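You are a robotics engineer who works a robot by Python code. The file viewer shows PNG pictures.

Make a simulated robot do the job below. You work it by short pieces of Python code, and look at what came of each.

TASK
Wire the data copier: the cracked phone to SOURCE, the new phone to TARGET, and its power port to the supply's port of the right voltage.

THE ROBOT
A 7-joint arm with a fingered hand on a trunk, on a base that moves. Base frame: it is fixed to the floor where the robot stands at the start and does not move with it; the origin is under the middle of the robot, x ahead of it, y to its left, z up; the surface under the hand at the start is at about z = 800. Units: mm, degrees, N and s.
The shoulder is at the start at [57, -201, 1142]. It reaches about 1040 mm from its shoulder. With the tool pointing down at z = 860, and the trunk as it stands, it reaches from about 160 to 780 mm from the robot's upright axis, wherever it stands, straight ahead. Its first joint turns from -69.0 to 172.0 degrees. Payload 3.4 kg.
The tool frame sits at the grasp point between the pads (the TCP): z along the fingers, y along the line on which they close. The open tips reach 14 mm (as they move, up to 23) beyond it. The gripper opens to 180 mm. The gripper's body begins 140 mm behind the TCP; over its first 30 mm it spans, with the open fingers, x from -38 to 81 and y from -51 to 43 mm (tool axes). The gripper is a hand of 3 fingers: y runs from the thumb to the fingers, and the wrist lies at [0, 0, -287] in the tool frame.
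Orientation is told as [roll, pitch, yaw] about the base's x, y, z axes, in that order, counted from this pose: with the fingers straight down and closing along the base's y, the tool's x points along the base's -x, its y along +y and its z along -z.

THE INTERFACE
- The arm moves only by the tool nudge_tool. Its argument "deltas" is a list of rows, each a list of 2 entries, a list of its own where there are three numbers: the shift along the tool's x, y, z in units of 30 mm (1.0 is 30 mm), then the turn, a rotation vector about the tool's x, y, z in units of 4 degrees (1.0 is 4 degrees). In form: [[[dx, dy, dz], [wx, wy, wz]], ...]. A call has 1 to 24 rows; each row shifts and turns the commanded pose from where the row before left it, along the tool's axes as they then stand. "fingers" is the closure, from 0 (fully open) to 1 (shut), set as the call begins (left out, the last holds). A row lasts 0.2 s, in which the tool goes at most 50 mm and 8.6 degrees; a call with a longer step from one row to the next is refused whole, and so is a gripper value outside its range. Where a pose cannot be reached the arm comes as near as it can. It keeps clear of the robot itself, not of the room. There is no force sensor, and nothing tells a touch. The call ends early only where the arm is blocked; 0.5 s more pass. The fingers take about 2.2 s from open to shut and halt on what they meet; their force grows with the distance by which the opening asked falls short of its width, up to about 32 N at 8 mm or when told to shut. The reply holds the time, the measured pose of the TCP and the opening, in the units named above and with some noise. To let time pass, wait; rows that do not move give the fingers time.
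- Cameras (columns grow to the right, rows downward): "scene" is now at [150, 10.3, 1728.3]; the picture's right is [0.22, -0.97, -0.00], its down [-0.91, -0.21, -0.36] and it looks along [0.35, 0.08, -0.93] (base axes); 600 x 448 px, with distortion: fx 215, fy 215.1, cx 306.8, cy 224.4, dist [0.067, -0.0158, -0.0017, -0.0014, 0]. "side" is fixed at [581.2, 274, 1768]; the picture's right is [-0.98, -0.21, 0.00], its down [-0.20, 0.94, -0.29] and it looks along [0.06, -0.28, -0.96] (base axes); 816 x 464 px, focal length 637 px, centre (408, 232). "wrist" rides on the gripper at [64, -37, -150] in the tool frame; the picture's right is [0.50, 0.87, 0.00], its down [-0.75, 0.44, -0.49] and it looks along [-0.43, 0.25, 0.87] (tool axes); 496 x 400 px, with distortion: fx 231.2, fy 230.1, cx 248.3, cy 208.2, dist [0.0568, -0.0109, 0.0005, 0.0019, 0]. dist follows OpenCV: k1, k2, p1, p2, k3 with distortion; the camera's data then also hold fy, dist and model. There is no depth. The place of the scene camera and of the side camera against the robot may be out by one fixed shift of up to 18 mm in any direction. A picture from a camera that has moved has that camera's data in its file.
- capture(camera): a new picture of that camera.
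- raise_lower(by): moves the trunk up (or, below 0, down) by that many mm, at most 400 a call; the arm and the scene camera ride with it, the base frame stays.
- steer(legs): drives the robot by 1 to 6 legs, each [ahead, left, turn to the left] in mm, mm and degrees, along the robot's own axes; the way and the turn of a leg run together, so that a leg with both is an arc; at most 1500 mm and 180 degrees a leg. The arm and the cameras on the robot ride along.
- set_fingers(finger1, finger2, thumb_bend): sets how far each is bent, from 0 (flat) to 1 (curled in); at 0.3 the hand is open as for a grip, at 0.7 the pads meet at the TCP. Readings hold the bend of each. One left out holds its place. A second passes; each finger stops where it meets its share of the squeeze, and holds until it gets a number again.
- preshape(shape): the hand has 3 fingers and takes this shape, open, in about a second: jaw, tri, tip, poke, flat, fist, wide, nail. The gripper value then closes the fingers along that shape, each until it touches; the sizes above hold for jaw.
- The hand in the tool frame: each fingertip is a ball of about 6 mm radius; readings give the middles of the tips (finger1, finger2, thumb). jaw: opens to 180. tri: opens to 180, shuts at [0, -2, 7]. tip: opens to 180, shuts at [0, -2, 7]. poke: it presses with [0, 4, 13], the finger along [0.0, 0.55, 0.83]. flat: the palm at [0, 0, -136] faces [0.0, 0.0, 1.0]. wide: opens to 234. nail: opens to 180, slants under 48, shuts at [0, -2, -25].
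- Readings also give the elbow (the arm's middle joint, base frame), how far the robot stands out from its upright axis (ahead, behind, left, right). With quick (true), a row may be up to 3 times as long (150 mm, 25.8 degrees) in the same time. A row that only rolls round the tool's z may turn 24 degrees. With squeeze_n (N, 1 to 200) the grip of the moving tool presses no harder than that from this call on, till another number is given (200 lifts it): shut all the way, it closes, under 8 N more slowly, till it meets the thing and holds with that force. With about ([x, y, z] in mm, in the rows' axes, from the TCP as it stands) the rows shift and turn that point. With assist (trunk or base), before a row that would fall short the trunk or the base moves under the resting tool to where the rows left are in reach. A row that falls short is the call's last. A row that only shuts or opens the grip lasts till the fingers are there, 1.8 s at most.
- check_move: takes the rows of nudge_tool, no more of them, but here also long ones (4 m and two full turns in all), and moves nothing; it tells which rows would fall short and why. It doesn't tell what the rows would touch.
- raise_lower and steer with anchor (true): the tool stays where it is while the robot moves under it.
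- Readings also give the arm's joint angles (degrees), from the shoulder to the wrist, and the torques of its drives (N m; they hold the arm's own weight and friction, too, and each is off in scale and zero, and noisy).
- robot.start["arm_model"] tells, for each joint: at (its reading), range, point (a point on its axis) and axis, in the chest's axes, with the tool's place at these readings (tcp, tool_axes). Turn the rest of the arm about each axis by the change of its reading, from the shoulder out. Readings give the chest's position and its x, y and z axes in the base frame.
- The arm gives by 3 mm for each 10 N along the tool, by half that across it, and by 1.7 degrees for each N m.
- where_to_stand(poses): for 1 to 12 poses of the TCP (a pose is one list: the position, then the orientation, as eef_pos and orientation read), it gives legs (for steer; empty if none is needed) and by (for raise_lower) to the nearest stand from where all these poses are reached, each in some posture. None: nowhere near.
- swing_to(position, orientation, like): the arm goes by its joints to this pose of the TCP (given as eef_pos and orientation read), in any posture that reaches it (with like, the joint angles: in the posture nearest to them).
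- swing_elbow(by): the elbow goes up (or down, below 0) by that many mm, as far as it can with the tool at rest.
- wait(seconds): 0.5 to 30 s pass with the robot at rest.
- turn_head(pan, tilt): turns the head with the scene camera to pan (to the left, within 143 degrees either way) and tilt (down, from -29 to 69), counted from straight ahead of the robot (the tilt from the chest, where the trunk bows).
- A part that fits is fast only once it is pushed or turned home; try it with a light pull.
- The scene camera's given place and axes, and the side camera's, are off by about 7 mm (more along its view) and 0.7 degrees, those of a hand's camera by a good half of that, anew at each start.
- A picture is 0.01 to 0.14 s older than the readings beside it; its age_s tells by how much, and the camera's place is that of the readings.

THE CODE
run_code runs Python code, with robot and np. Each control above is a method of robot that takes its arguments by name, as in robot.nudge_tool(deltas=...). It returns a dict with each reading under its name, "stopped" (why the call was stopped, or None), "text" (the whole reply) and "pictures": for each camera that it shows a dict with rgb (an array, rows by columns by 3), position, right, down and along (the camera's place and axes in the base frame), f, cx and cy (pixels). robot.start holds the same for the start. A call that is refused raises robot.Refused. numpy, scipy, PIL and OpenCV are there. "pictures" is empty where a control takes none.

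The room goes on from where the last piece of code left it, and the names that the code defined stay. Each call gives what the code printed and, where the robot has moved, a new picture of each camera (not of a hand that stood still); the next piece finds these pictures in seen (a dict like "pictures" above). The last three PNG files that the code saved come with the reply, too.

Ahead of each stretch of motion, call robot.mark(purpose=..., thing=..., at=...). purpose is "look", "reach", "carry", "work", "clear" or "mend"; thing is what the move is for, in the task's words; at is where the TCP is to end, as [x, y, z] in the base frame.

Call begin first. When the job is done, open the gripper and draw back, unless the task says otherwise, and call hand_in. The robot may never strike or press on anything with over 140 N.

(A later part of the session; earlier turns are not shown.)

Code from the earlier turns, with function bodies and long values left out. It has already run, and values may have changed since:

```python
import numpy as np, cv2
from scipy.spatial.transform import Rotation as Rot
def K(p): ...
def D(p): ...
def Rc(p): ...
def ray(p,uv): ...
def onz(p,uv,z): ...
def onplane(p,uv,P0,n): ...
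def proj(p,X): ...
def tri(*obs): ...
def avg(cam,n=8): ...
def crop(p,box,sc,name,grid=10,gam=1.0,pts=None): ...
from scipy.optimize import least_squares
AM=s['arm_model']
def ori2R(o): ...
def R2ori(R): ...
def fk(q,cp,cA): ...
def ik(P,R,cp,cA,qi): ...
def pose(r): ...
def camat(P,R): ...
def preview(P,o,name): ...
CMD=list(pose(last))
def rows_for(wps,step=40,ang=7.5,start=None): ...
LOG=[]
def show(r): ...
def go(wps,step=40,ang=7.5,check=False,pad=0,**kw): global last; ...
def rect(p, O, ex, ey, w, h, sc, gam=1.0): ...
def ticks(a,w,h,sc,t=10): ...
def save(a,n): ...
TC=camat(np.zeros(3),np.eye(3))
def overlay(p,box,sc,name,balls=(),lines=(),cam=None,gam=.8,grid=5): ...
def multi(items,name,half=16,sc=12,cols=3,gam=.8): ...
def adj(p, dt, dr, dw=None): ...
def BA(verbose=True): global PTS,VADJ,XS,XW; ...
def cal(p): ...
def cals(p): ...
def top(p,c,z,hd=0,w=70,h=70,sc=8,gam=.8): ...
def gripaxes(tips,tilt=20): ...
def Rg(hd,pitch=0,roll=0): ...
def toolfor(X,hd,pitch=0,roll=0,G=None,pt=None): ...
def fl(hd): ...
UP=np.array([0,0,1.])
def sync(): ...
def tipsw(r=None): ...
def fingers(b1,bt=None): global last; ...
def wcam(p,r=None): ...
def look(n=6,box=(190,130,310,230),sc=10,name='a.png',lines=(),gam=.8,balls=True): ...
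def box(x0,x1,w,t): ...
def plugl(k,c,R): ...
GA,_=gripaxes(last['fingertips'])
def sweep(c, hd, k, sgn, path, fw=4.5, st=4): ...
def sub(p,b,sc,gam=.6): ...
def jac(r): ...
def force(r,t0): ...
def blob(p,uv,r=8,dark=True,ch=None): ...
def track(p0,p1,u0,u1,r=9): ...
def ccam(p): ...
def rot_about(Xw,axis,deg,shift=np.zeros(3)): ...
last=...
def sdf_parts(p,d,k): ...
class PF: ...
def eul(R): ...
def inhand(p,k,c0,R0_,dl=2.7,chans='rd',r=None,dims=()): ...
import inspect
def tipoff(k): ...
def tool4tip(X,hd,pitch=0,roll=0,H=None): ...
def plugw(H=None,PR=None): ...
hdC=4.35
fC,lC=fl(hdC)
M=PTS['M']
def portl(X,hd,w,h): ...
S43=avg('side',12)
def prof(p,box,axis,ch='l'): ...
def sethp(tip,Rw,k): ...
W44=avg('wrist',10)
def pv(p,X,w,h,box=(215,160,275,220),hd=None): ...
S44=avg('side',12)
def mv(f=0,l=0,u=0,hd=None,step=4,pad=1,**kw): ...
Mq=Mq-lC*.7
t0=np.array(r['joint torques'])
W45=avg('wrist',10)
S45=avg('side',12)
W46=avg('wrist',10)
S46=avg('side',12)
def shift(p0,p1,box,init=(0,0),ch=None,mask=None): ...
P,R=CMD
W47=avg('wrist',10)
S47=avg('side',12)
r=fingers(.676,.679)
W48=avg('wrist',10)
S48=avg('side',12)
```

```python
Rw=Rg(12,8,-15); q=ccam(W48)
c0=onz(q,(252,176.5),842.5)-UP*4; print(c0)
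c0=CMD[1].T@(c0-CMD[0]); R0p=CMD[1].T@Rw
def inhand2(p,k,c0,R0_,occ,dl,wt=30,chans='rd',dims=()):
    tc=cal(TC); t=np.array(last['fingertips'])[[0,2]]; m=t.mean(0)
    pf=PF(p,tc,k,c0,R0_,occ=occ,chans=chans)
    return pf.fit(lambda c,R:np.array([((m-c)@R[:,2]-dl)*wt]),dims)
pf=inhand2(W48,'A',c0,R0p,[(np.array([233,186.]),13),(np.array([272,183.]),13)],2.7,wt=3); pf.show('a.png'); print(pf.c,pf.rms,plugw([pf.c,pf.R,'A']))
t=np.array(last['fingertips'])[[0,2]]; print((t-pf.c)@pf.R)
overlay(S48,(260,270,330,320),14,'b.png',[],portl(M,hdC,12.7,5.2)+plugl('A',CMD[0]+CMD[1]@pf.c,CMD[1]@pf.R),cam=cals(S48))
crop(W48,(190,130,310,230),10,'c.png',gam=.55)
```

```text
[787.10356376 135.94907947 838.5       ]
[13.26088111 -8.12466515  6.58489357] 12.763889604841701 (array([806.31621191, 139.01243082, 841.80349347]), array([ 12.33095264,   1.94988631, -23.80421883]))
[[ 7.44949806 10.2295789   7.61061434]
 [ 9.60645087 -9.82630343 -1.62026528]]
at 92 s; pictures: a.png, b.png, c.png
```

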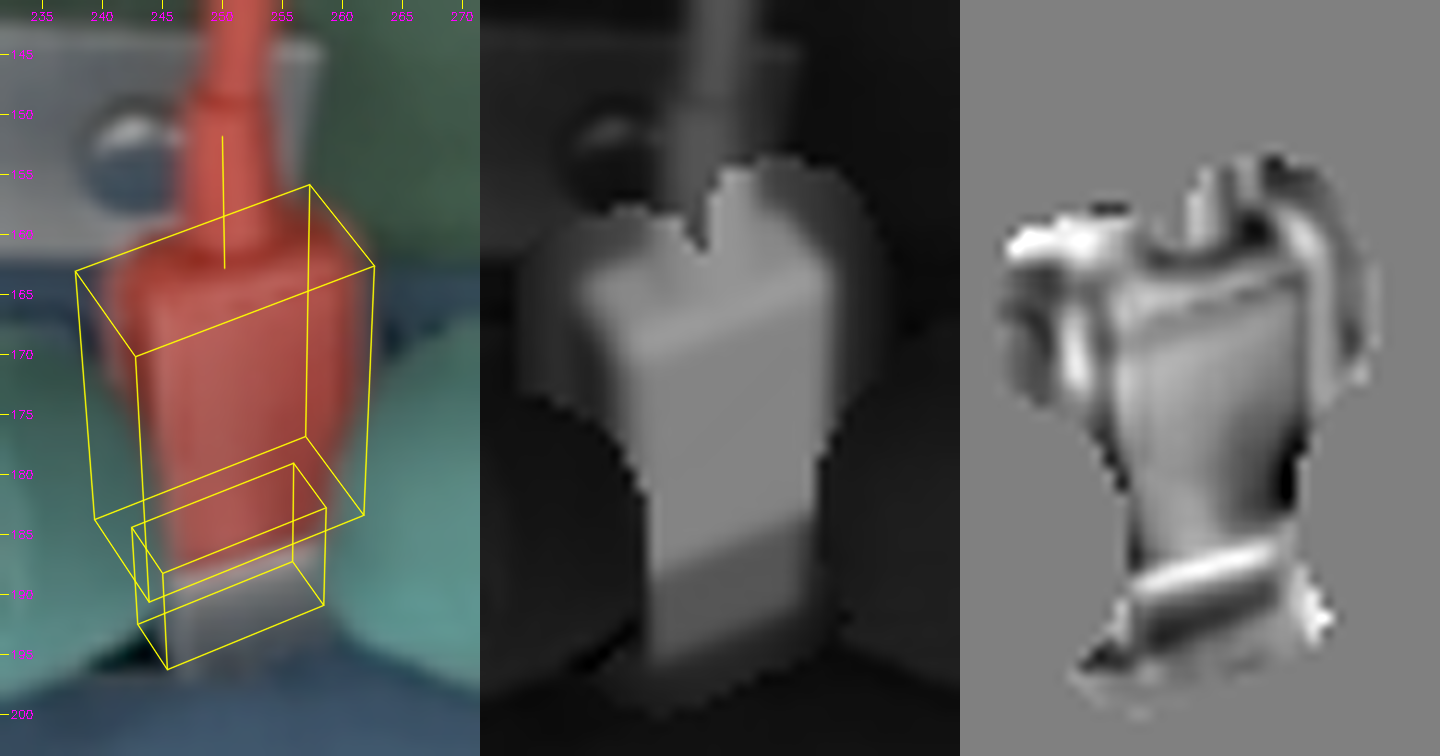

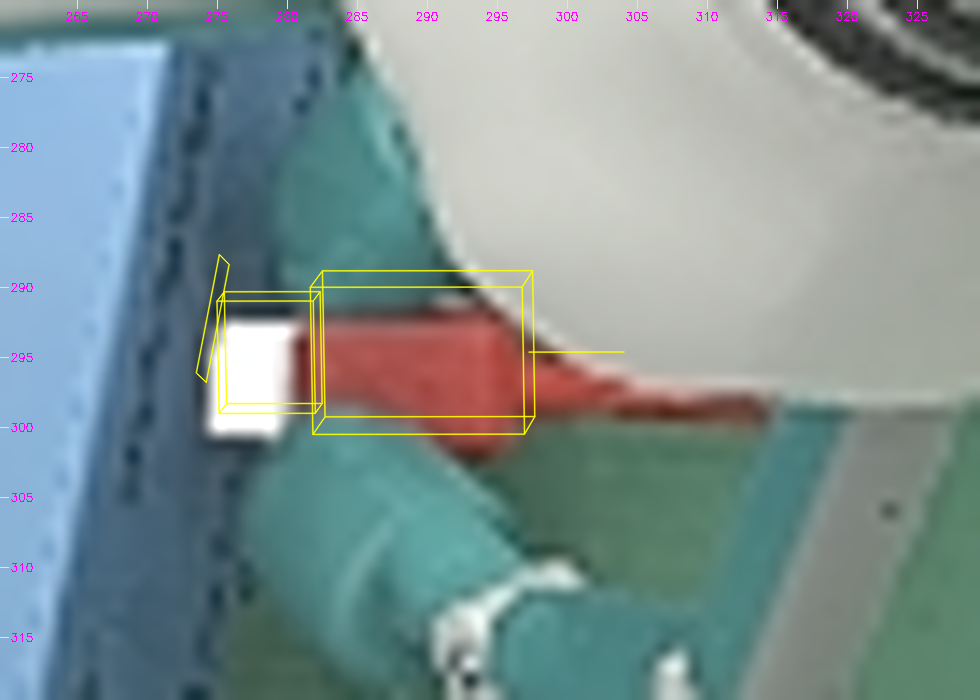

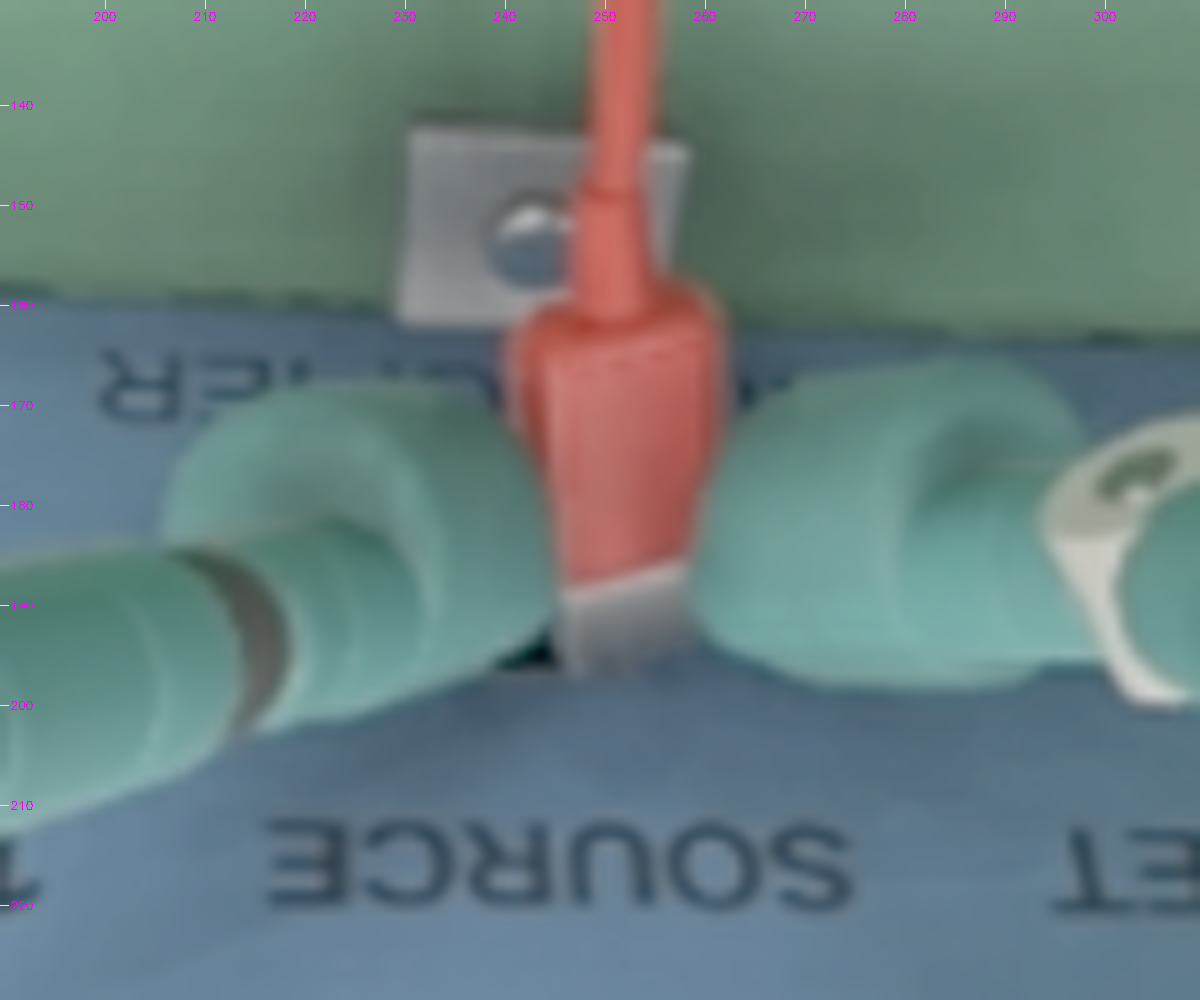

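```python
def grid(p,box,sc,gam=.6,st=5):
    a=sub(p,box,sc,gam).copy()
    for x in range((box[0]//st+1)*st,box[2],st):
        X=int((x-box[0]+.5)*sc); cv2.line(a,(X,0),(X,8),(255,255,0),1); cv2.putText(a,str(x),(X-12,20),0,.38,(255,0,255),1)
        for y in range((box[1]//st+1)*st,box[3],st): cv2.circle(a,(X,int((y-box[1]+.5)*sc)),1,(255,255,0),-1)
    for y in range((box[1]//st+1)*st,box[3],st):
        Y=int((y-box[1]+.5)*sc); cv2.line(a,(0,Y),(8,Y),(255,255,0),1); cv2.putText(a,str(y),(10,Y+4),0,.38,(255,0,255),1)
    return a
save(np.hstack([grid(p,(230,142,268,206),14) for p in(W45,W47,W48)]),'a.png')
save(np.vstack([grid(p,(268,282,312,308),18,1) for p in(S45,S48)]),'b.png')
for u in (247,250,253,256): prof(W48,(u-1,183,u+1,203),'v','l')
for u in (247,250,253,256): prof(W48,(u-1,156,u+1,172),'v','l')
```

```text
v l 183:79 184:78 185:77 186:74 187:72 188:81 189:102 190:93 191:79 192:71 193:66 194:62 195:55 196:51 197:49 198:44 199:45 200:49 201:51 202:53
v l 183:83 184:83 185:84 186:80 187:76 188:102 189:106 190:90 191:75 192:66 193:59 194:54 195:47 196:43 197:42 198:46 199:49 200:52 201:53 202:54
v l 183:76 184:78 185:77 186:74 187:95 188:111 189:95 190:79 191:69 192:61 193:56 194:50 195:46 196:43 197:44 198:46 199:49 200:53 201:54 202:55
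v l 183:60 184:59 185:58 186:82 187:112 188:98 189:81 190:71 191:63 192:56 193:50 194:46 195:42 196:36 197:38 198:42 199:47 200:51 201:52 202:52
v l 156:60 157:60 158:67 159:80 160:65 161:55 162:54 163:60 164:72 165:83 166:89 167:93 168:95 169:94 170:92 171:90
v l 156:87 157:85 158:84 159:83 160:83 161:75 162:59 163:64 164:79 165:93 166:92 167:91 168:92 169:91 170:90 171:88
v l 156:80 157:80 158:81 159:82 160:82 161:72 162:61 163:71 164:86 165:91 166:84 167:86 168:85 169:83 170:82 171:81
v l 156:58 157:53 158:48 159:47 160:48 161:52 162:64 163:79 164:91 165:80 166:83 167:82 168:79 169:77 170:75 171:74
at 92 s; pictures: a.png, b.png
```

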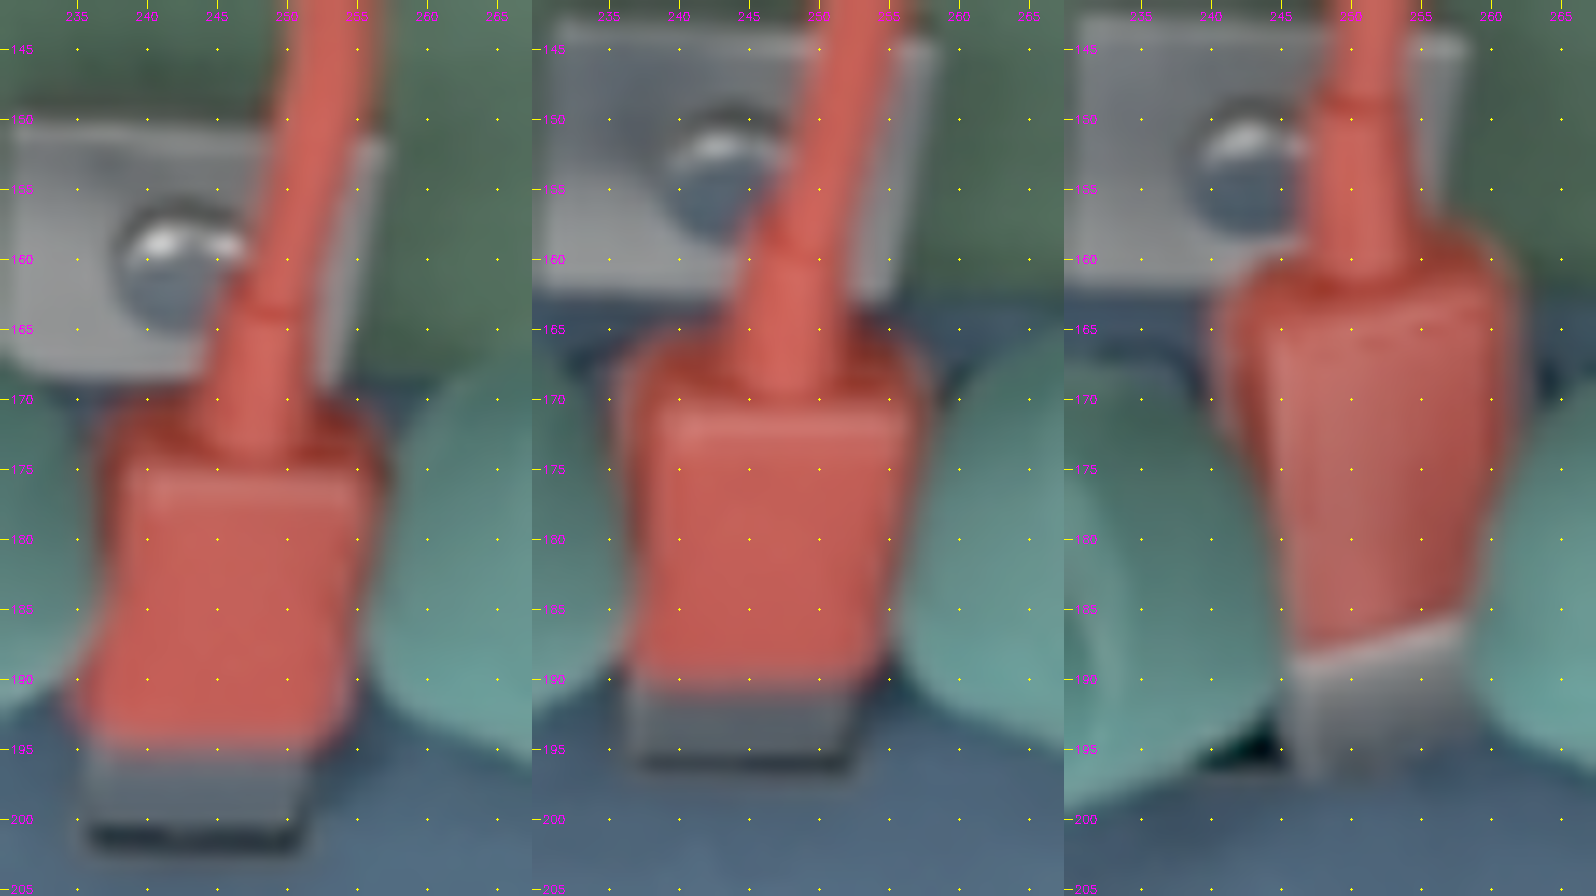

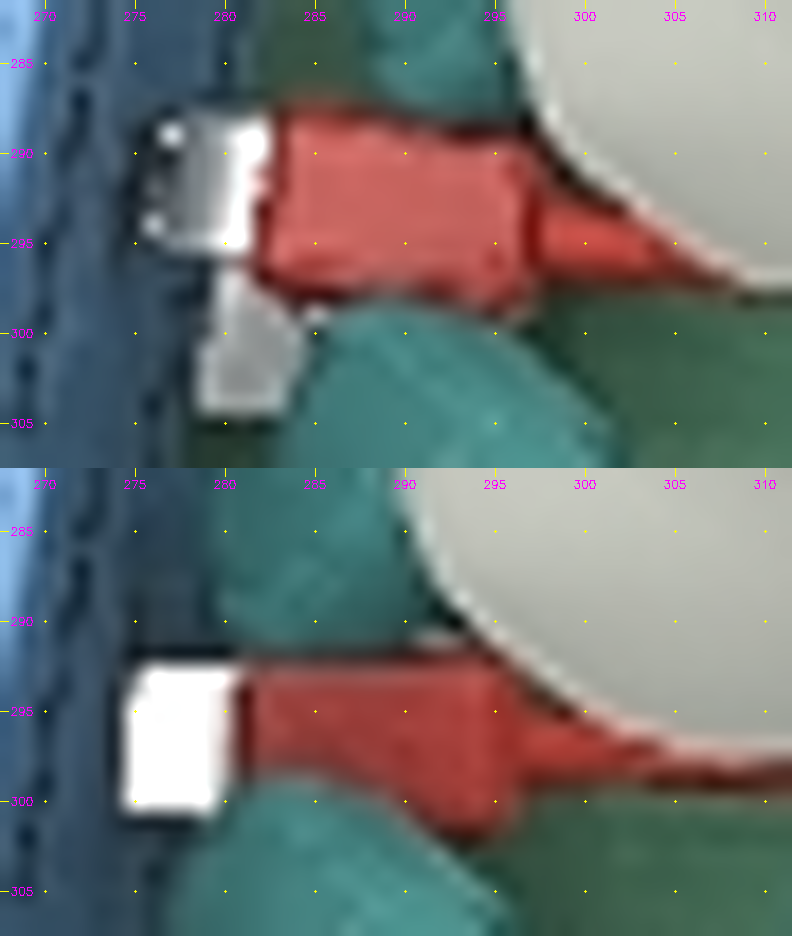

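```python
C48=[CMD[0].copy(),CMD[1].copy()]
def camP(PR): return cal(camat(*PR))
C45=[C48[0]-fC*8.5-UP*.9-lC*.2,C48[1]]; C47=C48
sc_=cals(S48)
def feats(x,d,cam):
    c=x[:3]; R=Rg(*x[3:6]); L,sl,rl,T=d
    P=lambda a,b,z:proj(cam,c+R@np.array([a,b,z]))
    return dict(rel=P(-L/2-rl,0,2.6),rear=P(-L/2,0,T/2),front=P(L/2,0,T/2),tip=P(L/2+sl,0,2.25),
      sr=np.degrees(np.arctan2(*(P(-L/2,5,T/2)-P(-L/2,-5,T/2))[::-1])),sf=np.degrees(np.arctan2(*(P(L/2,5,T/2)-P(L/2,-5,T/2))[::-1])))
ow={45:dict(rel=(248.3,163.8),rear=(246.9,175.0),front=(244.0,194.8),tip=(243.1,200.55),sr=1.5,sf=1.5),
    47:dict(rel=(247.8,159.0),rear=(247.6,170.3),front=(244.9,190.6),tip=(244.1,195.6),sr=0.5,sf=0),
    48:dict(rel=(250.6,149.0),rear=(252.3,163.3),front=(252.6,186.7),tip=(253.2,195),sr=-14,sf=-14)}
os_={45:dict(rear=(296.6,293.9),front=(282.3,292.3),tip=(275.5,291.6)),47:dict(rear=(295.3,293.8),front=(280.9,292.2),tip=(274.2,291.5)),48:dict(rear=(294.7,297.0),front=(280.5,296.5),tip=(274.4,296.5))}
CP={45:camP(C45),47:camP(C47),48:camP(C48)}
def res(z):
    d=z[18:22]; off=z[22:24]; out=[]
    for i,k in enumerate((45,47,48)):
        x=z[6*i:6*i+6]; F=feats(x,d,CP[k]); G=feats(x,d,sc_)
        for n,v in ow[k].items(): out+=list(np.atleast_1d(F[n]-np.array(v))/(1.5 if n[0]=='s' else (1.2 if (k,n)==(48,'tip') else .35)))
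        for n,v in os_[k].items(): out+=list((G[n]+off-np.array(v))/.35)
    x=z[6:12]; tp=x[:3]+Rg(*x[3:6])[:,0]*(d[0]/2+d[1]); out+=[(tp-Mq)@fC/1.0]
    out+=list((d-np.array([22,10,10,8]))/np.array([1,1,2,.5]))+list(off/1.5)
    return np.array(out)
z0=np.r_[786,133,841,4,1,0,788,133,841,4,1,0,788,137,838,10,12,-15,22,10,10,8,0,0].astype(float)
s=least_squares(res,z0); z=s.x; print(z[:18].reshape(3,6).round(1),z[18:].round(2),np.sqrt(np.mean(s.fun**2)))
print(np.sqrt(np.diag(np.linalg.inv(s.jac.T@s.jac))).round(1)); print(s.fun.round(1))
for i in range(3): x=z[6*i:6*i+6]; print(x[:3]+Rg(*x[3:6])[:,0]*(z[18]/2+z[19]))
print(Mq)
```

```text
[[ 7.870e+02  1.315e+02  8.402e+02  4.800e+00  4.700e+00  2.000e-01]
 [ 7.885e+02  1.314e+02  8.422e+02  6.500e+00  1.600e+00 -6.000e-01]
 [ 7.894e+02  1.356e+02  8.367e+02  1.290e+01  1.600e+01 -1.830e+01]] [ 2.134e+01  9.330e+00  9.910e+00  7.980e+00 -1.000e-02  1.130e+00] 0.6867262003682666
[1.  0.3 0.9 0.5 1.1 1.5 0.9 0.3 0.8 0.4 1.  1.4 1.1 0.3 1.  0.6 1.9 2.1
 0.3 0.3 0.3 0.4 0.6 0.2]
[-0.4 -0.6 -0.1  0.9  0.4 -0.2 -0.3  0.1  0.3 -0.1 -0.1  0.9 -0.7 -0.2
  1.   0.   1.2 -0.8 -1.1  1.1  0.5 -1.3  0.1  0.7 -0.1 -0.1 -0.4 -1.1
 -0.8 -0.6  0.8  0.3  0.4  1.2 -1.  -1.4  0.7  0.3 -0.7 -0.   0.6 -0.4
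  1.4  0.5  0.1  0.5 -1.2 -0.6 -0.  -0.7 -0.7 -0.  -0.  -0.   0.8]
[806.8109716  133.19528079 841.80725683]
[808.37854014 133.71506921 842.80158306]
[808.16178136 139.94383631 842.15931531]
[808.40354    133.60764635 840.93282855]
at 92 s; pictures: none, as the robot has not moved
```

```python
np.set_printoptions(suppress=True,precision=2)
for i,tt in((0,[[10.8,5.4,8.1],[0.7,-19.2,6.1]]),(2,[[13.3,6.6,7.7],[-.2,-11,8]])):
    x=z[6*i:6*i+6]; PR=C45 if i==0 else C48
    print((PR[0]+np.array(tt)@PR[1].T-x[:3])@Rg(*x[3:6]))
save(np.hstack([grid(p,(350,262,400,318),10,.8) for p in(S43,S48)]),'a.png')
C48s=avg('scene',10); crop(C48s,(310,140,470,270),8,'b.png',gam=.9)
crop(S48,(340,60,560,360),4,'c.png',grid=20)
```

```text
[[ -1.63  14.15   3.42]
 [ -3.01 -12.46   2.22]]
[[  5.63   9.51   9.69]
 [  7.42 -11.21   1.98]]
at 92 s; pictures: a.png, b.png, c.png
```

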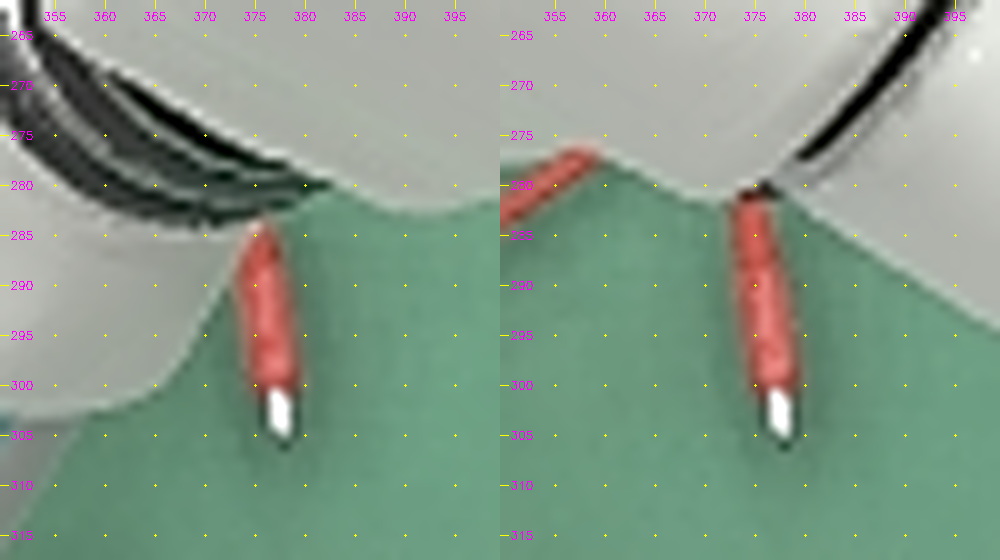

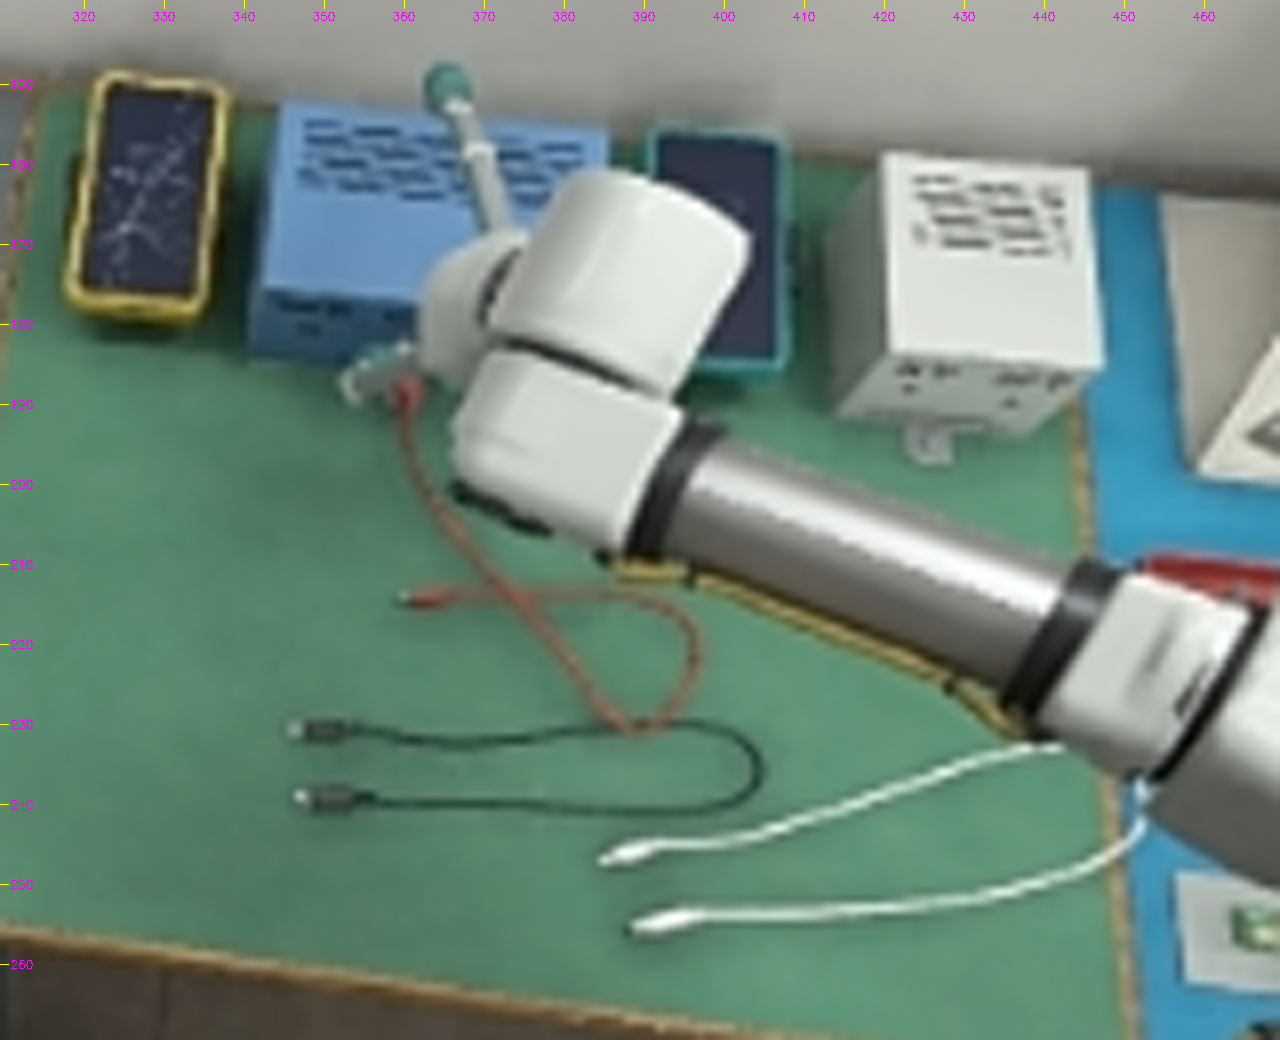

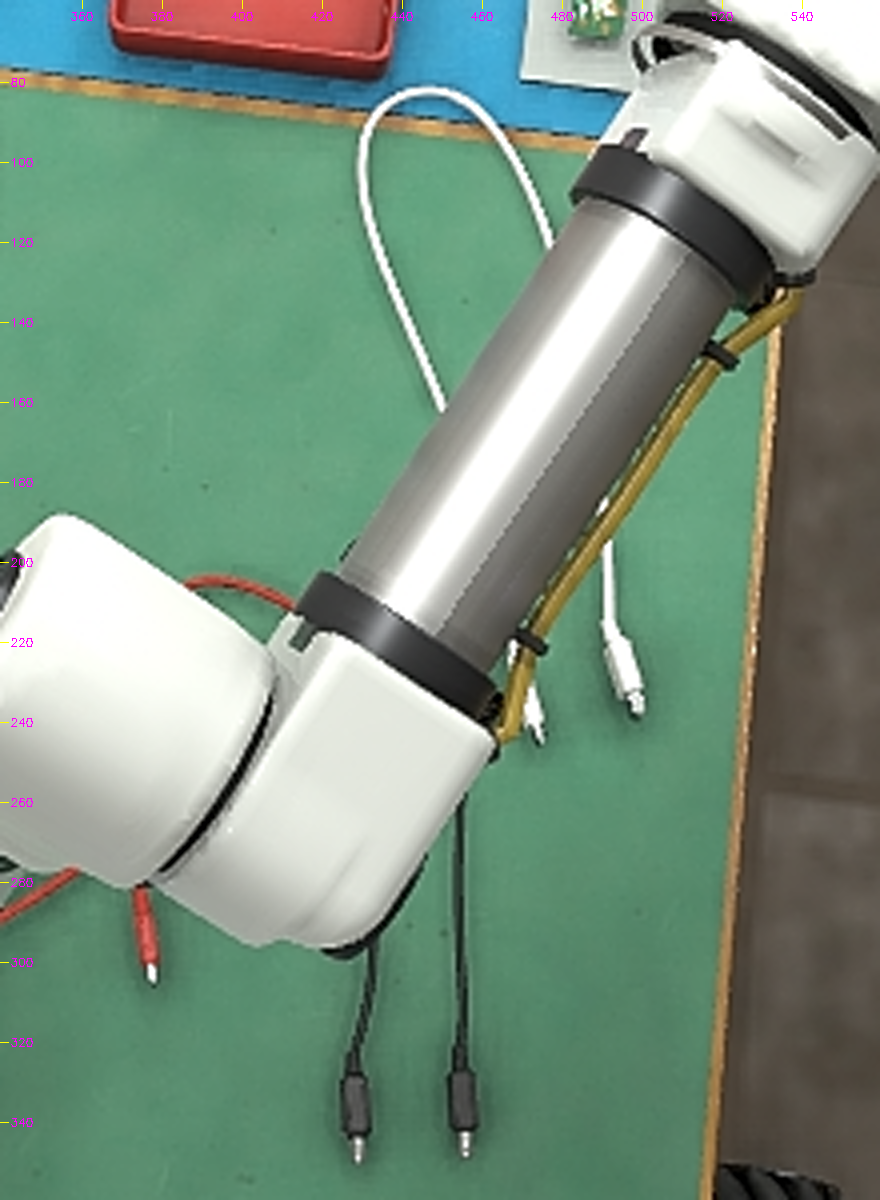

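```python
print(AM)
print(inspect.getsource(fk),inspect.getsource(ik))
save(np.hstack([grid(W47,(95,170,215,230),7,.7,10),grid(W47,(280,160,400,220),7,.7,10)]),'a.png')
save(np.hstack([grid(S43,(290,250,380,340),9,.8,10),grid(S47,(270,250,360,340),9,.8,10)]),'b.png')
```

```text
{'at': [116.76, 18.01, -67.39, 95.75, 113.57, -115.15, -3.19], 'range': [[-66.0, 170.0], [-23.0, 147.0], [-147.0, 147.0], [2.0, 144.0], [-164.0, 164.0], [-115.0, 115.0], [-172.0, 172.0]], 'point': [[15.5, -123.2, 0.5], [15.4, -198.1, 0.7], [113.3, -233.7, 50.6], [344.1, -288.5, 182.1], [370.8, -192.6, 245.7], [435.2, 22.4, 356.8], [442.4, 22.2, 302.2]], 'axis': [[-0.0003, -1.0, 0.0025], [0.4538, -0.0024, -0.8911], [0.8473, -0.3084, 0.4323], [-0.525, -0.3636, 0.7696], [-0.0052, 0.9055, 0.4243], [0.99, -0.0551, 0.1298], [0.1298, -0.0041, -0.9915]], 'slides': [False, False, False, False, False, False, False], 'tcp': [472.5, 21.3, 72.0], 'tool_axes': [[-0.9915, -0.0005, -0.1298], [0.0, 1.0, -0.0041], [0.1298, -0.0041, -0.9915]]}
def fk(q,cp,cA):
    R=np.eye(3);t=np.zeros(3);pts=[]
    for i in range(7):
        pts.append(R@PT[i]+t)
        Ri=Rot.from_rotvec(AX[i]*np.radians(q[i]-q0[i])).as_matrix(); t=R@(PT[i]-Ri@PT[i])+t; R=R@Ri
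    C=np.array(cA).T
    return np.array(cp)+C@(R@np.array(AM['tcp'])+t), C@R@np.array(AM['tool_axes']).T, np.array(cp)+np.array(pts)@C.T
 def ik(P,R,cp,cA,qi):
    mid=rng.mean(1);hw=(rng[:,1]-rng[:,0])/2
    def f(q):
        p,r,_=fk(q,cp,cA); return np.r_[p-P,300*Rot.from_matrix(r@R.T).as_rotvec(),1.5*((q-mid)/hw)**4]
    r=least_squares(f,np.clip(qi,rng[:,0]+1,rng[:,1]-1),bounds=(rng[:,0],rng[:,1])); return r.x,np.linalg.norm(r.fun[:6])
at 92 s; pictures: a.png, b.png
```

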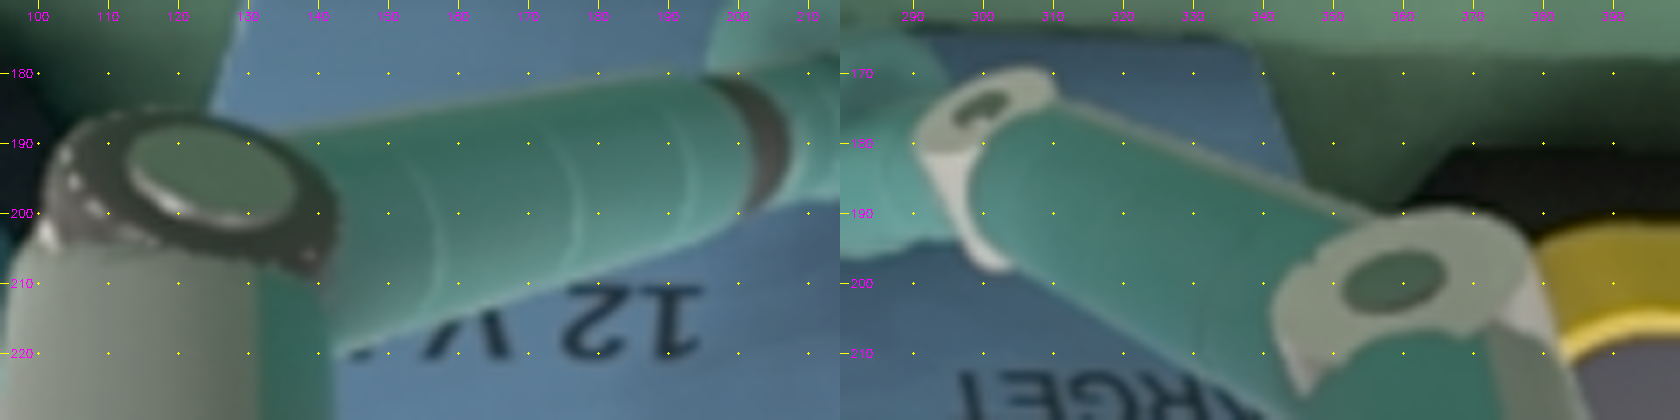

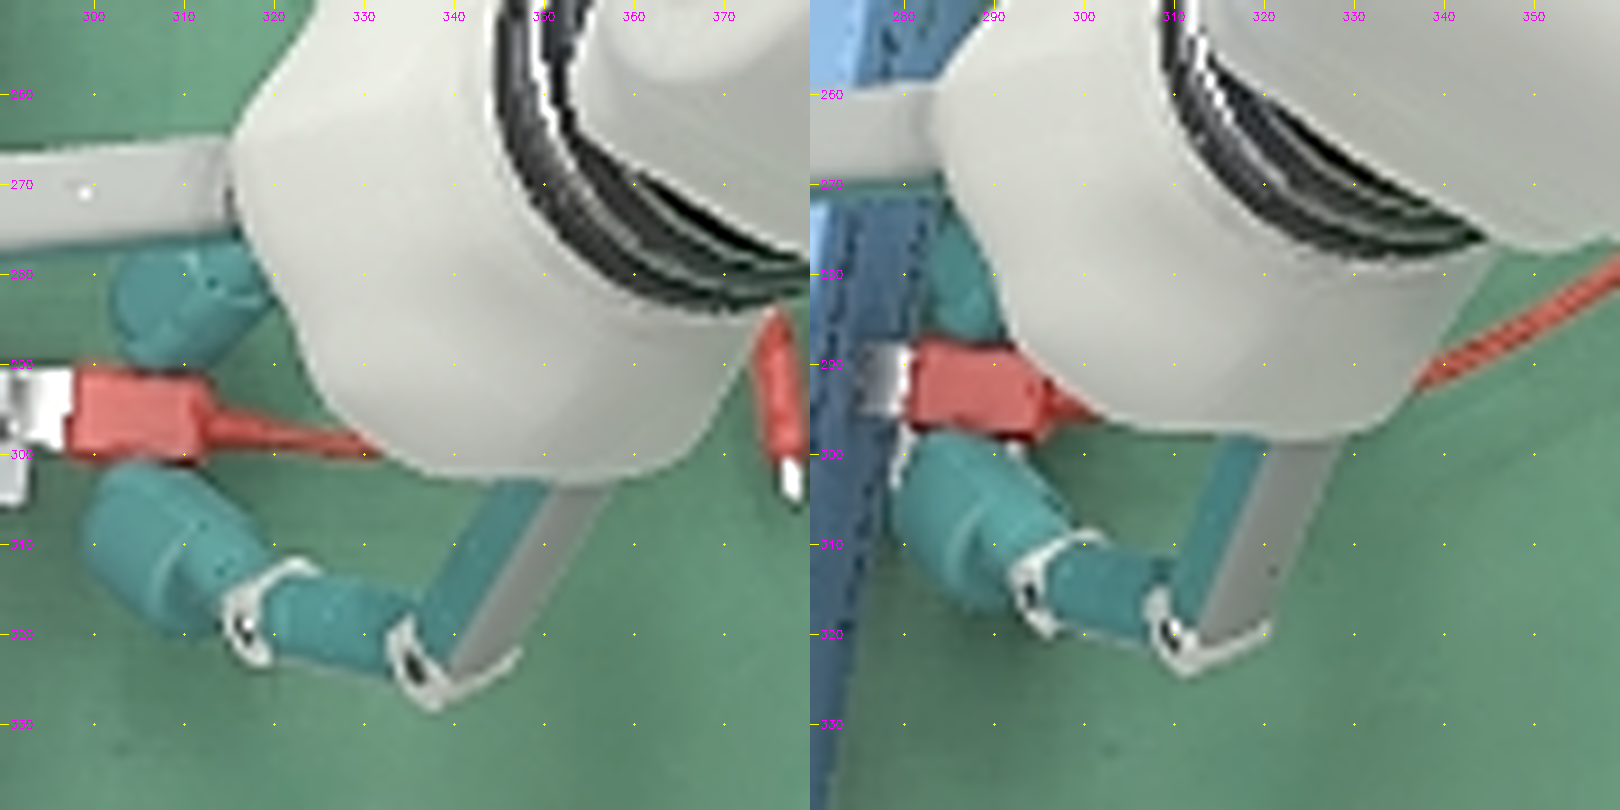

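```python
tc=cal(TC)
e1=np.array([.865,.5,0]); n1=np.array([.5,-.865,0])
for off in (6,8,10):
    a=onplane(tc,(124.5,194.5),np.array([off,0,0.]),np.array([1.,0,0])); a2=onplane(tc,(101,198),np.array([off,0,0.]),np.array([1.,0,0]))
    b=onplane(tc,(358.5,199.5),n1*off,n1); c=onplane(tc,(299.5,174.5),n1*off,n1); b2=onplane(tc,(378,197),n1*off,n1)
    print(off,'thumb knuckle',a,a2,'f1 knuckle r,z',b@e1,b[2],'outer',b2@e1,'dist joint',c@e1,c[2])
# arm postures
def Gax(alpha,t):
    # alpha: angle between the thumb's direction and the pinch axis (30 = symmetric)
    a=np.radians(alpha); u=np.array([np.sin(a),np.cos(a),0]); z0=np.array([0,0,1.]); f0=np.cross(u,-z0); t=np.radians(t)
    f=np.cos(t)*f0+np.sin(t)*z0; d=np.cos(t)*z0-np.sin(t)*f0
    return np.array([f,u,-d]).T
print(Gax(29,20)-GA)
cp,cA=last['chest position'],last['chest axes']
PTS['T']=np.array([822,-25,842.])
for t in (35,45):
  for n in 'YLMT':
    P,R=toolfor(PTS[n]-fC*18,hdC,-7,87,G=Gax(45,t),pt=np.array([5,-2,7.]))
    best=[]
    for qi in ([105,42,-108,110,67,-59,6],[100,50,-90,100,0,-30,60],[100,50,-90,100,90,-60,-90],[100,50,-90,100,-60,40,90],[100,50,-90,100,120,30,-60]):
        q,e=ik(P,R,cp,cA,np.array(qi,float)); pts=fk(q,cp,cA)[2]; best.append((q.round(0),round(e,1),pts[3].round(0)))
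    print(t,n,P.round(0),R2ori(R).round(0),'wrist',(P-R[:,2]*287).round(0))
    for b in best[:4]: print('    ',*b)
```

```text
6 thumb knuckle [  6.   -62.85 -72.87] [  6.   -67.56 -80.68] f1 knuckle r,z 54.701595360714116 -68.37047172278216 outer 60.87203634284501 dist joint 38.498141417614114 -17.844989230380037
8 thumb knuckle [  8.   -62.12 -75.67] [  8.   -66.68 -83.22] f1 knuckle r,z 54.11916403520033 -71.1862127488165 outer 60.092838442244954 dist joint 38.43241516167074 -22.27191593559067
10 thumb knuckle [ 10.   -61.4  -78.46] [ 10.   -65.8  -85.76] f1 knuckle r,z 53.536732709686554 -74.00195377485083 outer 59.3136405416449 dist joint 38.36668890572737 -26.698842640801303
[[ 0.    0.   -0.  ]
 [ 0.01 -0.   -0.01]
 [ 0.   -0.01 -0.  ]]
35 Y [776. 288. 841.] [ 80.  49. -38.] wrist [632.  42. 874.]
     [ 55.  43. -79.  98.  30.   8.  76.] 0.0 [ 366. -199.  945.]
     [ 55.  43. -79.  98.  30.   8.  76.] 0.0 [ 366. -199.  945.]
     [ 30.  26. -31. 104.  81. -35.   6.] 0.0 [ 301. -114.  829.]
     [ 55.  43. -79.  98.  30.   8.  76.] 0.0 [ 366. -199.  945.]
35 L [786. 187. 840.] [ 80.  49. -38.] wrist [642. -59. 872.]
     [ 57.  51. -81.  91.  15.  23.  94.] 0.0 [ 342. -239.  973.]
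     [ 57.  51. -81.  91.  15.  23.  94.] 0.0 [ 342. -239.  973.]
     [ 26.  24. -11. 100.  90. -52.  -6.] 0.0 [ 281. -109.  817.]
     [ 57.  51. -81.  91.  15.  23.  94.] 0.0 [ 342. -239.  973.]
35 M [791. 126. 840.] [ 80.  49. -38.] wrist [ 647. -121.  872.]
     [ 26.  25.  -4.  95.  95. -60. -11.] 0.0 [ 282. -119.  822.]
     [ 57.  55. -81.  86.  11.  31.  99.] 0.0 [ 328. -255.  985.]
     [ 26.  25.  -4.  95.  95. -60. -11.] 0.0 [ 282. -119.  822.]
     [ 57.  55. -81.  86.  11.  31.  99.] 0.0 [ 328. -255.  985.]
35 T [805. -35. 840.] [ 80.  49. -38.] wrist [ 661. -281.  873.]
     [ 34.  34.   4.  74. 107. -75. -23.] 0.0 [ 309. -172.  870.]
     [ 58.  58. -79.  63.   5.  56. 107.] 0.0 [ 320. -266.  998.]
     [ 34.  34.   4.  74. 107. -75. -23.] 0.0 [ 309. -172.  870.]
     [ 58.  58. -79.  63.   5.  56. 107.] 0.0 [ 320. -266.  998.]
45 Y [774. 288. 841.] [ 80.  47. -48.] wrist [590.  71. 877.]
     [ 35.  36. -55. 106.  25. -10.  66.] 0.0 [ 309. -161.  862.]
     [ 35.  36. -55. 106.  25. -10.  66.] 0.0 [ 309. -161.  862.]
     [  83.   44. -105.  109.  132.   24.   -8.] 0.0 [ 425. -202. 1060.]
     [ 35.  36. -55. 106.  25. -10.  66.] 0.0 [ 309. -161.  862.]
45 L [785. 187. 840.] [ 80.  47. -48.] wrist [600. -30. 875.]
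     [ 64.  56. -84. 109. 106.   8.   9.] 0.0 [ 345. -257. 1012.]
     [ 42.  50. -63. 104.  35.   3.  67.] 0.0 [ 303. -236.  931.]
     [ 64.  56. -84. 109. 106.   8.   9.] 0.0 [ 345. -257. 1012.]
     [ 42.  50. -63. 104.  35.   3.  67.] 0.0 [ 303. -236.  931.]
45 M [789. 126. 840.] [ 80.  47. -48.] wrist [605. -92. 875.]
     [ 47.  57. -71. 100.  29.  13.  77.] 0.0 [ 297. -264.  969.]
     [ 47.  57. -71. 100.  29.  13.  77.] 0.0 [ 297. -264.  969.]
     [ 20.  27.  -8. 106.  84. -45.   0.] 0.0 [ 244. -131.  813.]
     [ 47.  57. -71. 100.  29.  13.  77.] 0.0 [ 297. -264.  969.]
45 T [803. -35. 841.] [ 80.  47. -48.] wrist [ 619. -252.  876.]
     [ 52.  64. -75.  80.  14.  38.  98.] 0.0 [ 281. -290. 1007.]
     [ 52.  64. -75.  80.  14.  38.  98.] 0.0 [ 281. -290. 1007.]
     [ 24.  30.  10.  89.  98. -65. -15.] 0.0 [ 266. -155.  835.]
     [ 52.  64. -75.  80.  14.  38.  98.] 0.0 [ 281. -290. 1007.]
at 92 s; pictures: none, as the robot has not moved
```

```python
def GF(t,beta=0):
    # jaw: plug points along +x, thumb on the left; beta turns the plug about tool z
    b=np.radians(beta); u=np.array([np.sin(b),-np.cos(b),0]); z0=np.array([0,0,1.]); f0=np.cross(u,-z0); t=np.radians(t)
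    f=np.cos(t)*f0+np.sin(t)*z0; d=np.cos(t)*z0-np.sin(t)*f0
    return np.array([f,u,-d]).T
print(GF(40),np.linalg.det(GF(40)),tipsw())
PJ=np.array([0,-6.,7.])
def tryik(P,R,seeds):
    out=[]
    for qi in seeds:
        q,e=ik(P,R,cp,cA,np.array(qi,float)); pts=fk(q,cp,cA)[2]
        if not any(np.abs(q-o[0]).max()<8 for o in out): out.append((q.round(0),round(e,1),pts[3].round(0)))
    for o in out: print('    ',*o)
seeds=([105,42,-108,110,67,-59,150],[105,42,-108,110,67,-59,-150],[60,50,-80,100,20,20,-60],[100,50,-90,100,90,-30,-130],[80,50,-90,100,-60,40,30])
for hd_,X in((20,[745,132,812]),(100,[662,97,811]),(115,[503,-40,812]),(115,[538,-20,811])):
    P,R=toolfor(X,hd_,G=GF(40),pt=PJ); print('pick',hd_,X,R2ori(R).round(0)); tryik(P,R,seeds)
for n,t in zip('YLMT',(28,40,40,35)):
    P,R=toolfor(PTS[n]-fC*15,hdC,-6,87,G=GF(t),pt=PJ); print(n,P.round(0),R2ori(R).round(0),'wrist',(P-R[:,2]*287).round(0)); tryik(P,R,seeds)
```

```text
[[ 0.77  0.    0.64]
 [ 0.   -1.   -0.  ]
 [ 0.64  0.   -0.77]] 0.9999999999999998 [[788.97 149.79 843.61]
 [908.39 157.12 927.19]
 [796.01 128.76 843.26]]
pick 20 [745, 132, 812] [   0.   40. -160.]
     [ 38.  34. -40. 123.  28. -84. 123.] 0.0 [ 328. -156.  870.]
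     [ 121.   43. -146.  122.   26.  -37. -172.] 0.0 [ 418. -206. 1234.]
     [  85.   53.  -85.  108. -125.   56.  -46.] 0.0 [ 391. -244. 1088.]
pick 100 [662, 97, 811] [ -0.  40. -80.]
     [ 73.  54. -66.  97. 112. -76.  27.] 0.0 [ 371. -251. 1049.]
     [  60.   47.  -51.   75.  -77.   87. -171.] 0.0 [ 373. -222.  989.]
     [ 105.   51. -126.   80.  -33.   60.  171.] 0.0 [ 399. -242. 1157.]
pick 115 [503, -40, 812] [ -0.  40. -65.]
     [ 72.  77. -71. 110. 123. -83.   4.] 0.0 [ 246. -326. 1102.]
     [  28.   50.   -6.   97.  -87.  115. -172.] 53.8 [ 256. -252.  921.]
     [  91.   76. -104.   91.  -52.   80.  160.] 0.0 [ 259. -324. 1119.]
pick 115 [538, -20, 811] [ -0.  40. -65.]
     [ 76.  71. -74. 105. 122. -83.   5.] 0.0 [ 282. -313. 1094.]
     [  34.   47.  -11.   92.  -89.  115. -172.] 52.4 [ 287. -235.  919.]
     [  94.   70. -108.   87.  -50.   79.  161.] 0.0 [ 297. -309. 1122.]
Y [775. 290. 838.] [-85.  -4. 156.] wrist [662.  28. 865.]
     [ 36.  29. -33.  97. 101. -39. 126.] 0.0 [ 329. -129.  853.]
     [ 36.  26. -38.  75. -57.  41. -85.] 0.0 [ 333. -111.  846.]
L [784. 190. 836.] [-84.  -3. 144.] wrist [619. -43. 867.]
     [  94.   48. -129.  105.   89.   33.  172.] 0.8 [ 410. -229. 1107.]
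     [ 27.  31. -27.  83. -62.  37. -81.] 0.0 [ 278. -146.  835.]
     [  88.   49. -114.   84. -130.  -30.   34.] 0.0 [ 406. -230. 1087.]
M [789. 128. 836.] [-84.  -3. 144.] wrist [ 624. -104.  867.]
     [ 101.   51. -139.  106.   90.   39.  172.] 21.4 [ 399. -242. 1133.]
     [ 26.  33. -20.  79. -60.  44. -84.] 0.0 [ 271. -158.  839.]
T [803. -33. 837.] [-84.  -3. 149.] wrist [ 659. -279.  866.]
     [ 33.  34.   4.  74. 109. -74. 110.] 0.0 [ 306. -174.  870.]
     [  38.   45.  -33.   55.  -35.   65. -101.] 0.0 [ 308. -218.  912.]
at 92 s; pictures: none, as the robot has not moved
```

```python
def ikz(P,R,ez,qi,cp_=None):
    def f(q):
        p,r,pts=fk(q,cp if cp_ is None else cp_,cA); return np.r_[p-P,300*Rot.from_matrix(r@R.T).as_rotvec(),pts[3][2]-ez]
    r=least_squares(f,qi); return r.x,np.linalg.norm(r.fun)
def scan(P,R,qi,zs=(880,940,1000,1060,1120,1180),cp_=None):
    q=np.array(qi,float)
    for ez in zs:
        q,e=ikz(P,R,ez,q,cp_); print('   ',ez,q.round(0),round(e,1))
for hd_,X,qi in ((20,[745,132,812],[38,34,-40,123,28,-84,123]),(45,[735,150,812],[38,34,-40,123,28,-84,123])):
    P,R=toolfor(X,hd_,G=GF(40),pt=PJ); print('pick',hd_); scan(P,R,qi)
for n,t in zip('YLMT',(28,40,40,35)):
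    P,R=toolfor(PTS[n]-fC*15,hdC,-6,87,G=GF(t),pt=PJ); print(n); scan(P,R,[36,29,-33,97,101,-39,126])
print(last['elbow'],last['joint angles'])
```

```text
pick 20
    880 [ 39.  36. -42. 123.  29. -83. 125.] 0.0
    940 [ 50.  45. -57. 123.  33. -75. 136.] 0.0
    1000 [ 63.  51. -74. 124.  35. -67. 145.] 0.0
    1060 [ 79.  54. -93. 124.  35. -60. 154.] 0.0
    1120 [  95.   53. -112.  124.   34.  -52.  164.] 0.0
    1180 [ 110.   49. -131.  123.   31.  -44.  175.] 0.0
pick 45
    880 [ 38.  36. -32. 119.  50. -79.  94.] 0.0
    940 [ 48.  46. -47. 119.  55. -68. 102.] 0.0
    1000 [ 60.  53. -65. 120.  57. -57. 108.] 0.0
    1060 [ 77.  57. -85. 120.  58. -47. 115.] 0.0
    1120 [  94.   57. -108.  120.   57.  -37.  123.] 0.0
    1180 [ 110.   53. -129.  119.   53.  -27.  133.] 0.0
Y
    880 [ 41.  34. -42.  96. 109. -32. 123.] 0.0
    940 [ 54.  41. -60.  94. 133. -23. 109.] 0.0
    1000 [ 68.  43. -79.  87. 168. -22.  82.] 0.0
    1060 [  84.   40. -103.   80.  207.  -29.   54.] 0.0
    1120 [  97.   32. -131.   75.  238.  -42.   37.] 0.0
    1180 [ 108.   15. -165.   73.  270.  -64.   30.] 0.0
L
    880 [ 32.  42. -35. 104.  99. -25. 132.] 0.0
    940 [ 44.  50. -52. 103. 121. -15. 119.] 0.0
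    1000 [ 61.  53. -72.  95. 169. -15.  80.] 0.0
    1060 [  81.   52. -101.   86.  216.  -24.   43.] 0.0
    1120 [  97.   44. -131.   82.  245.  -38.   26.] 0.0
    1180 [ 109.   30. -160.   81.  269.  -57.   21.] 0.0
M
    880 [ 28.  43. -25. 100. 109. -34. 122.] 0.0
    940 [ 40.  52. -42.  98. 131. -25. 109.] 0.0
    1000 [ 57.  57. -65.  92. 165. -23.  84.] 0.0
    1060 [ 78.  57. -96.  85. 202. -28.  55.] 0.0
    1120 [  97.   50. -129.   80.  233.  -40.   36.] 0.0
    1180 [ 109.   34. -162.   78.  263.  -60.   27.] 0.0
T
    880 [ 33.  37.  -1.  74. 113. -71. 108.] 0.0
    940 [ 40.  50. -25.  71. 136. -60.  99.] 0.0
    1000 [ 55.  57. -53.  66. 160. -56.  86.] 0.0
    1060 [ 77.  58. -92.  60. 187. -58.  71.] 0.0
    1120 [  98.   48. -141.   53.  225.  -69.   55.] 0.0
    1180 [ 108.   31. -184.   57.  264.  -83.   46.] 19.1
[443.6, -186.1, 1173.6] [105.1, 41.3, -108.4, 109.6, 67.4, -59.4, 6.0]
at 92 s; pictures: none, as the robot has not moved
```

```python
Xb=tipsw()[[0,2]].mean(0); Xb=CMD[0]+CMD[1]@np.array(last['fingertips'])[[0,2]].mean(0); print(Xb)
def about(Xw,rots,to):
    G=np.eye(3)
    for ax,deg in rots: G=Rot.from_rotvec(np.array(ax)*np.radians(deg)).as_matrix()@G
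    return np.array(to,float)+G@(CMD[0]-Xw),G@CMD[1]
w1=about(Xb,[],Xb-fC*10-UP*2)
w2=about(Xb,[(lC,-3),(UP,10)],[765,143,822])
w3=about(Xb,[(lC,-5),(UP,20)],[745,146,816])
w4=about(Xb,[(lC,-5),(UP,20)],[744,146,813])
robot.mark(purpose='mend',thing='red cable, set the slipping plug down to grip it anew',at=list(map(float,w4[0])))
go([w1+(6,),w2+(9,),w3+(9,),w4+(3,)],ang=4)
W49=avg('wrist',6); crop(W49,(190,130,310,230),8,'a.png',gam=.6)
print(tipsw())
```

```text
[793.75 137.69 844.04]
t 94.8 pos [745.6, 145.2, 823.7] ori [20.1, -25.6, -4.0] w 7.1 stop None
 tips [[10.0, 7.9, 7.3], [-117.0, 68.8, -13.6], [-0.2, -11.0, 8.0]] q [101.8, 49.8, -111.6, 118.7, 60.4, -47.7, -9.3] tq [18.28, -1.03, 11.37, 0.45, -0.66, 0.35, -0.29] cmd [746.3 145.2 823.2] [ 19.9 -25.6  -4.2]
[[739.08 155.61 815.65]
 [839.34 198.73 907.09]
 [750.12 137.28 813.6 ]]
at 95 s; pictures: scene, wrist, side, a.png
```

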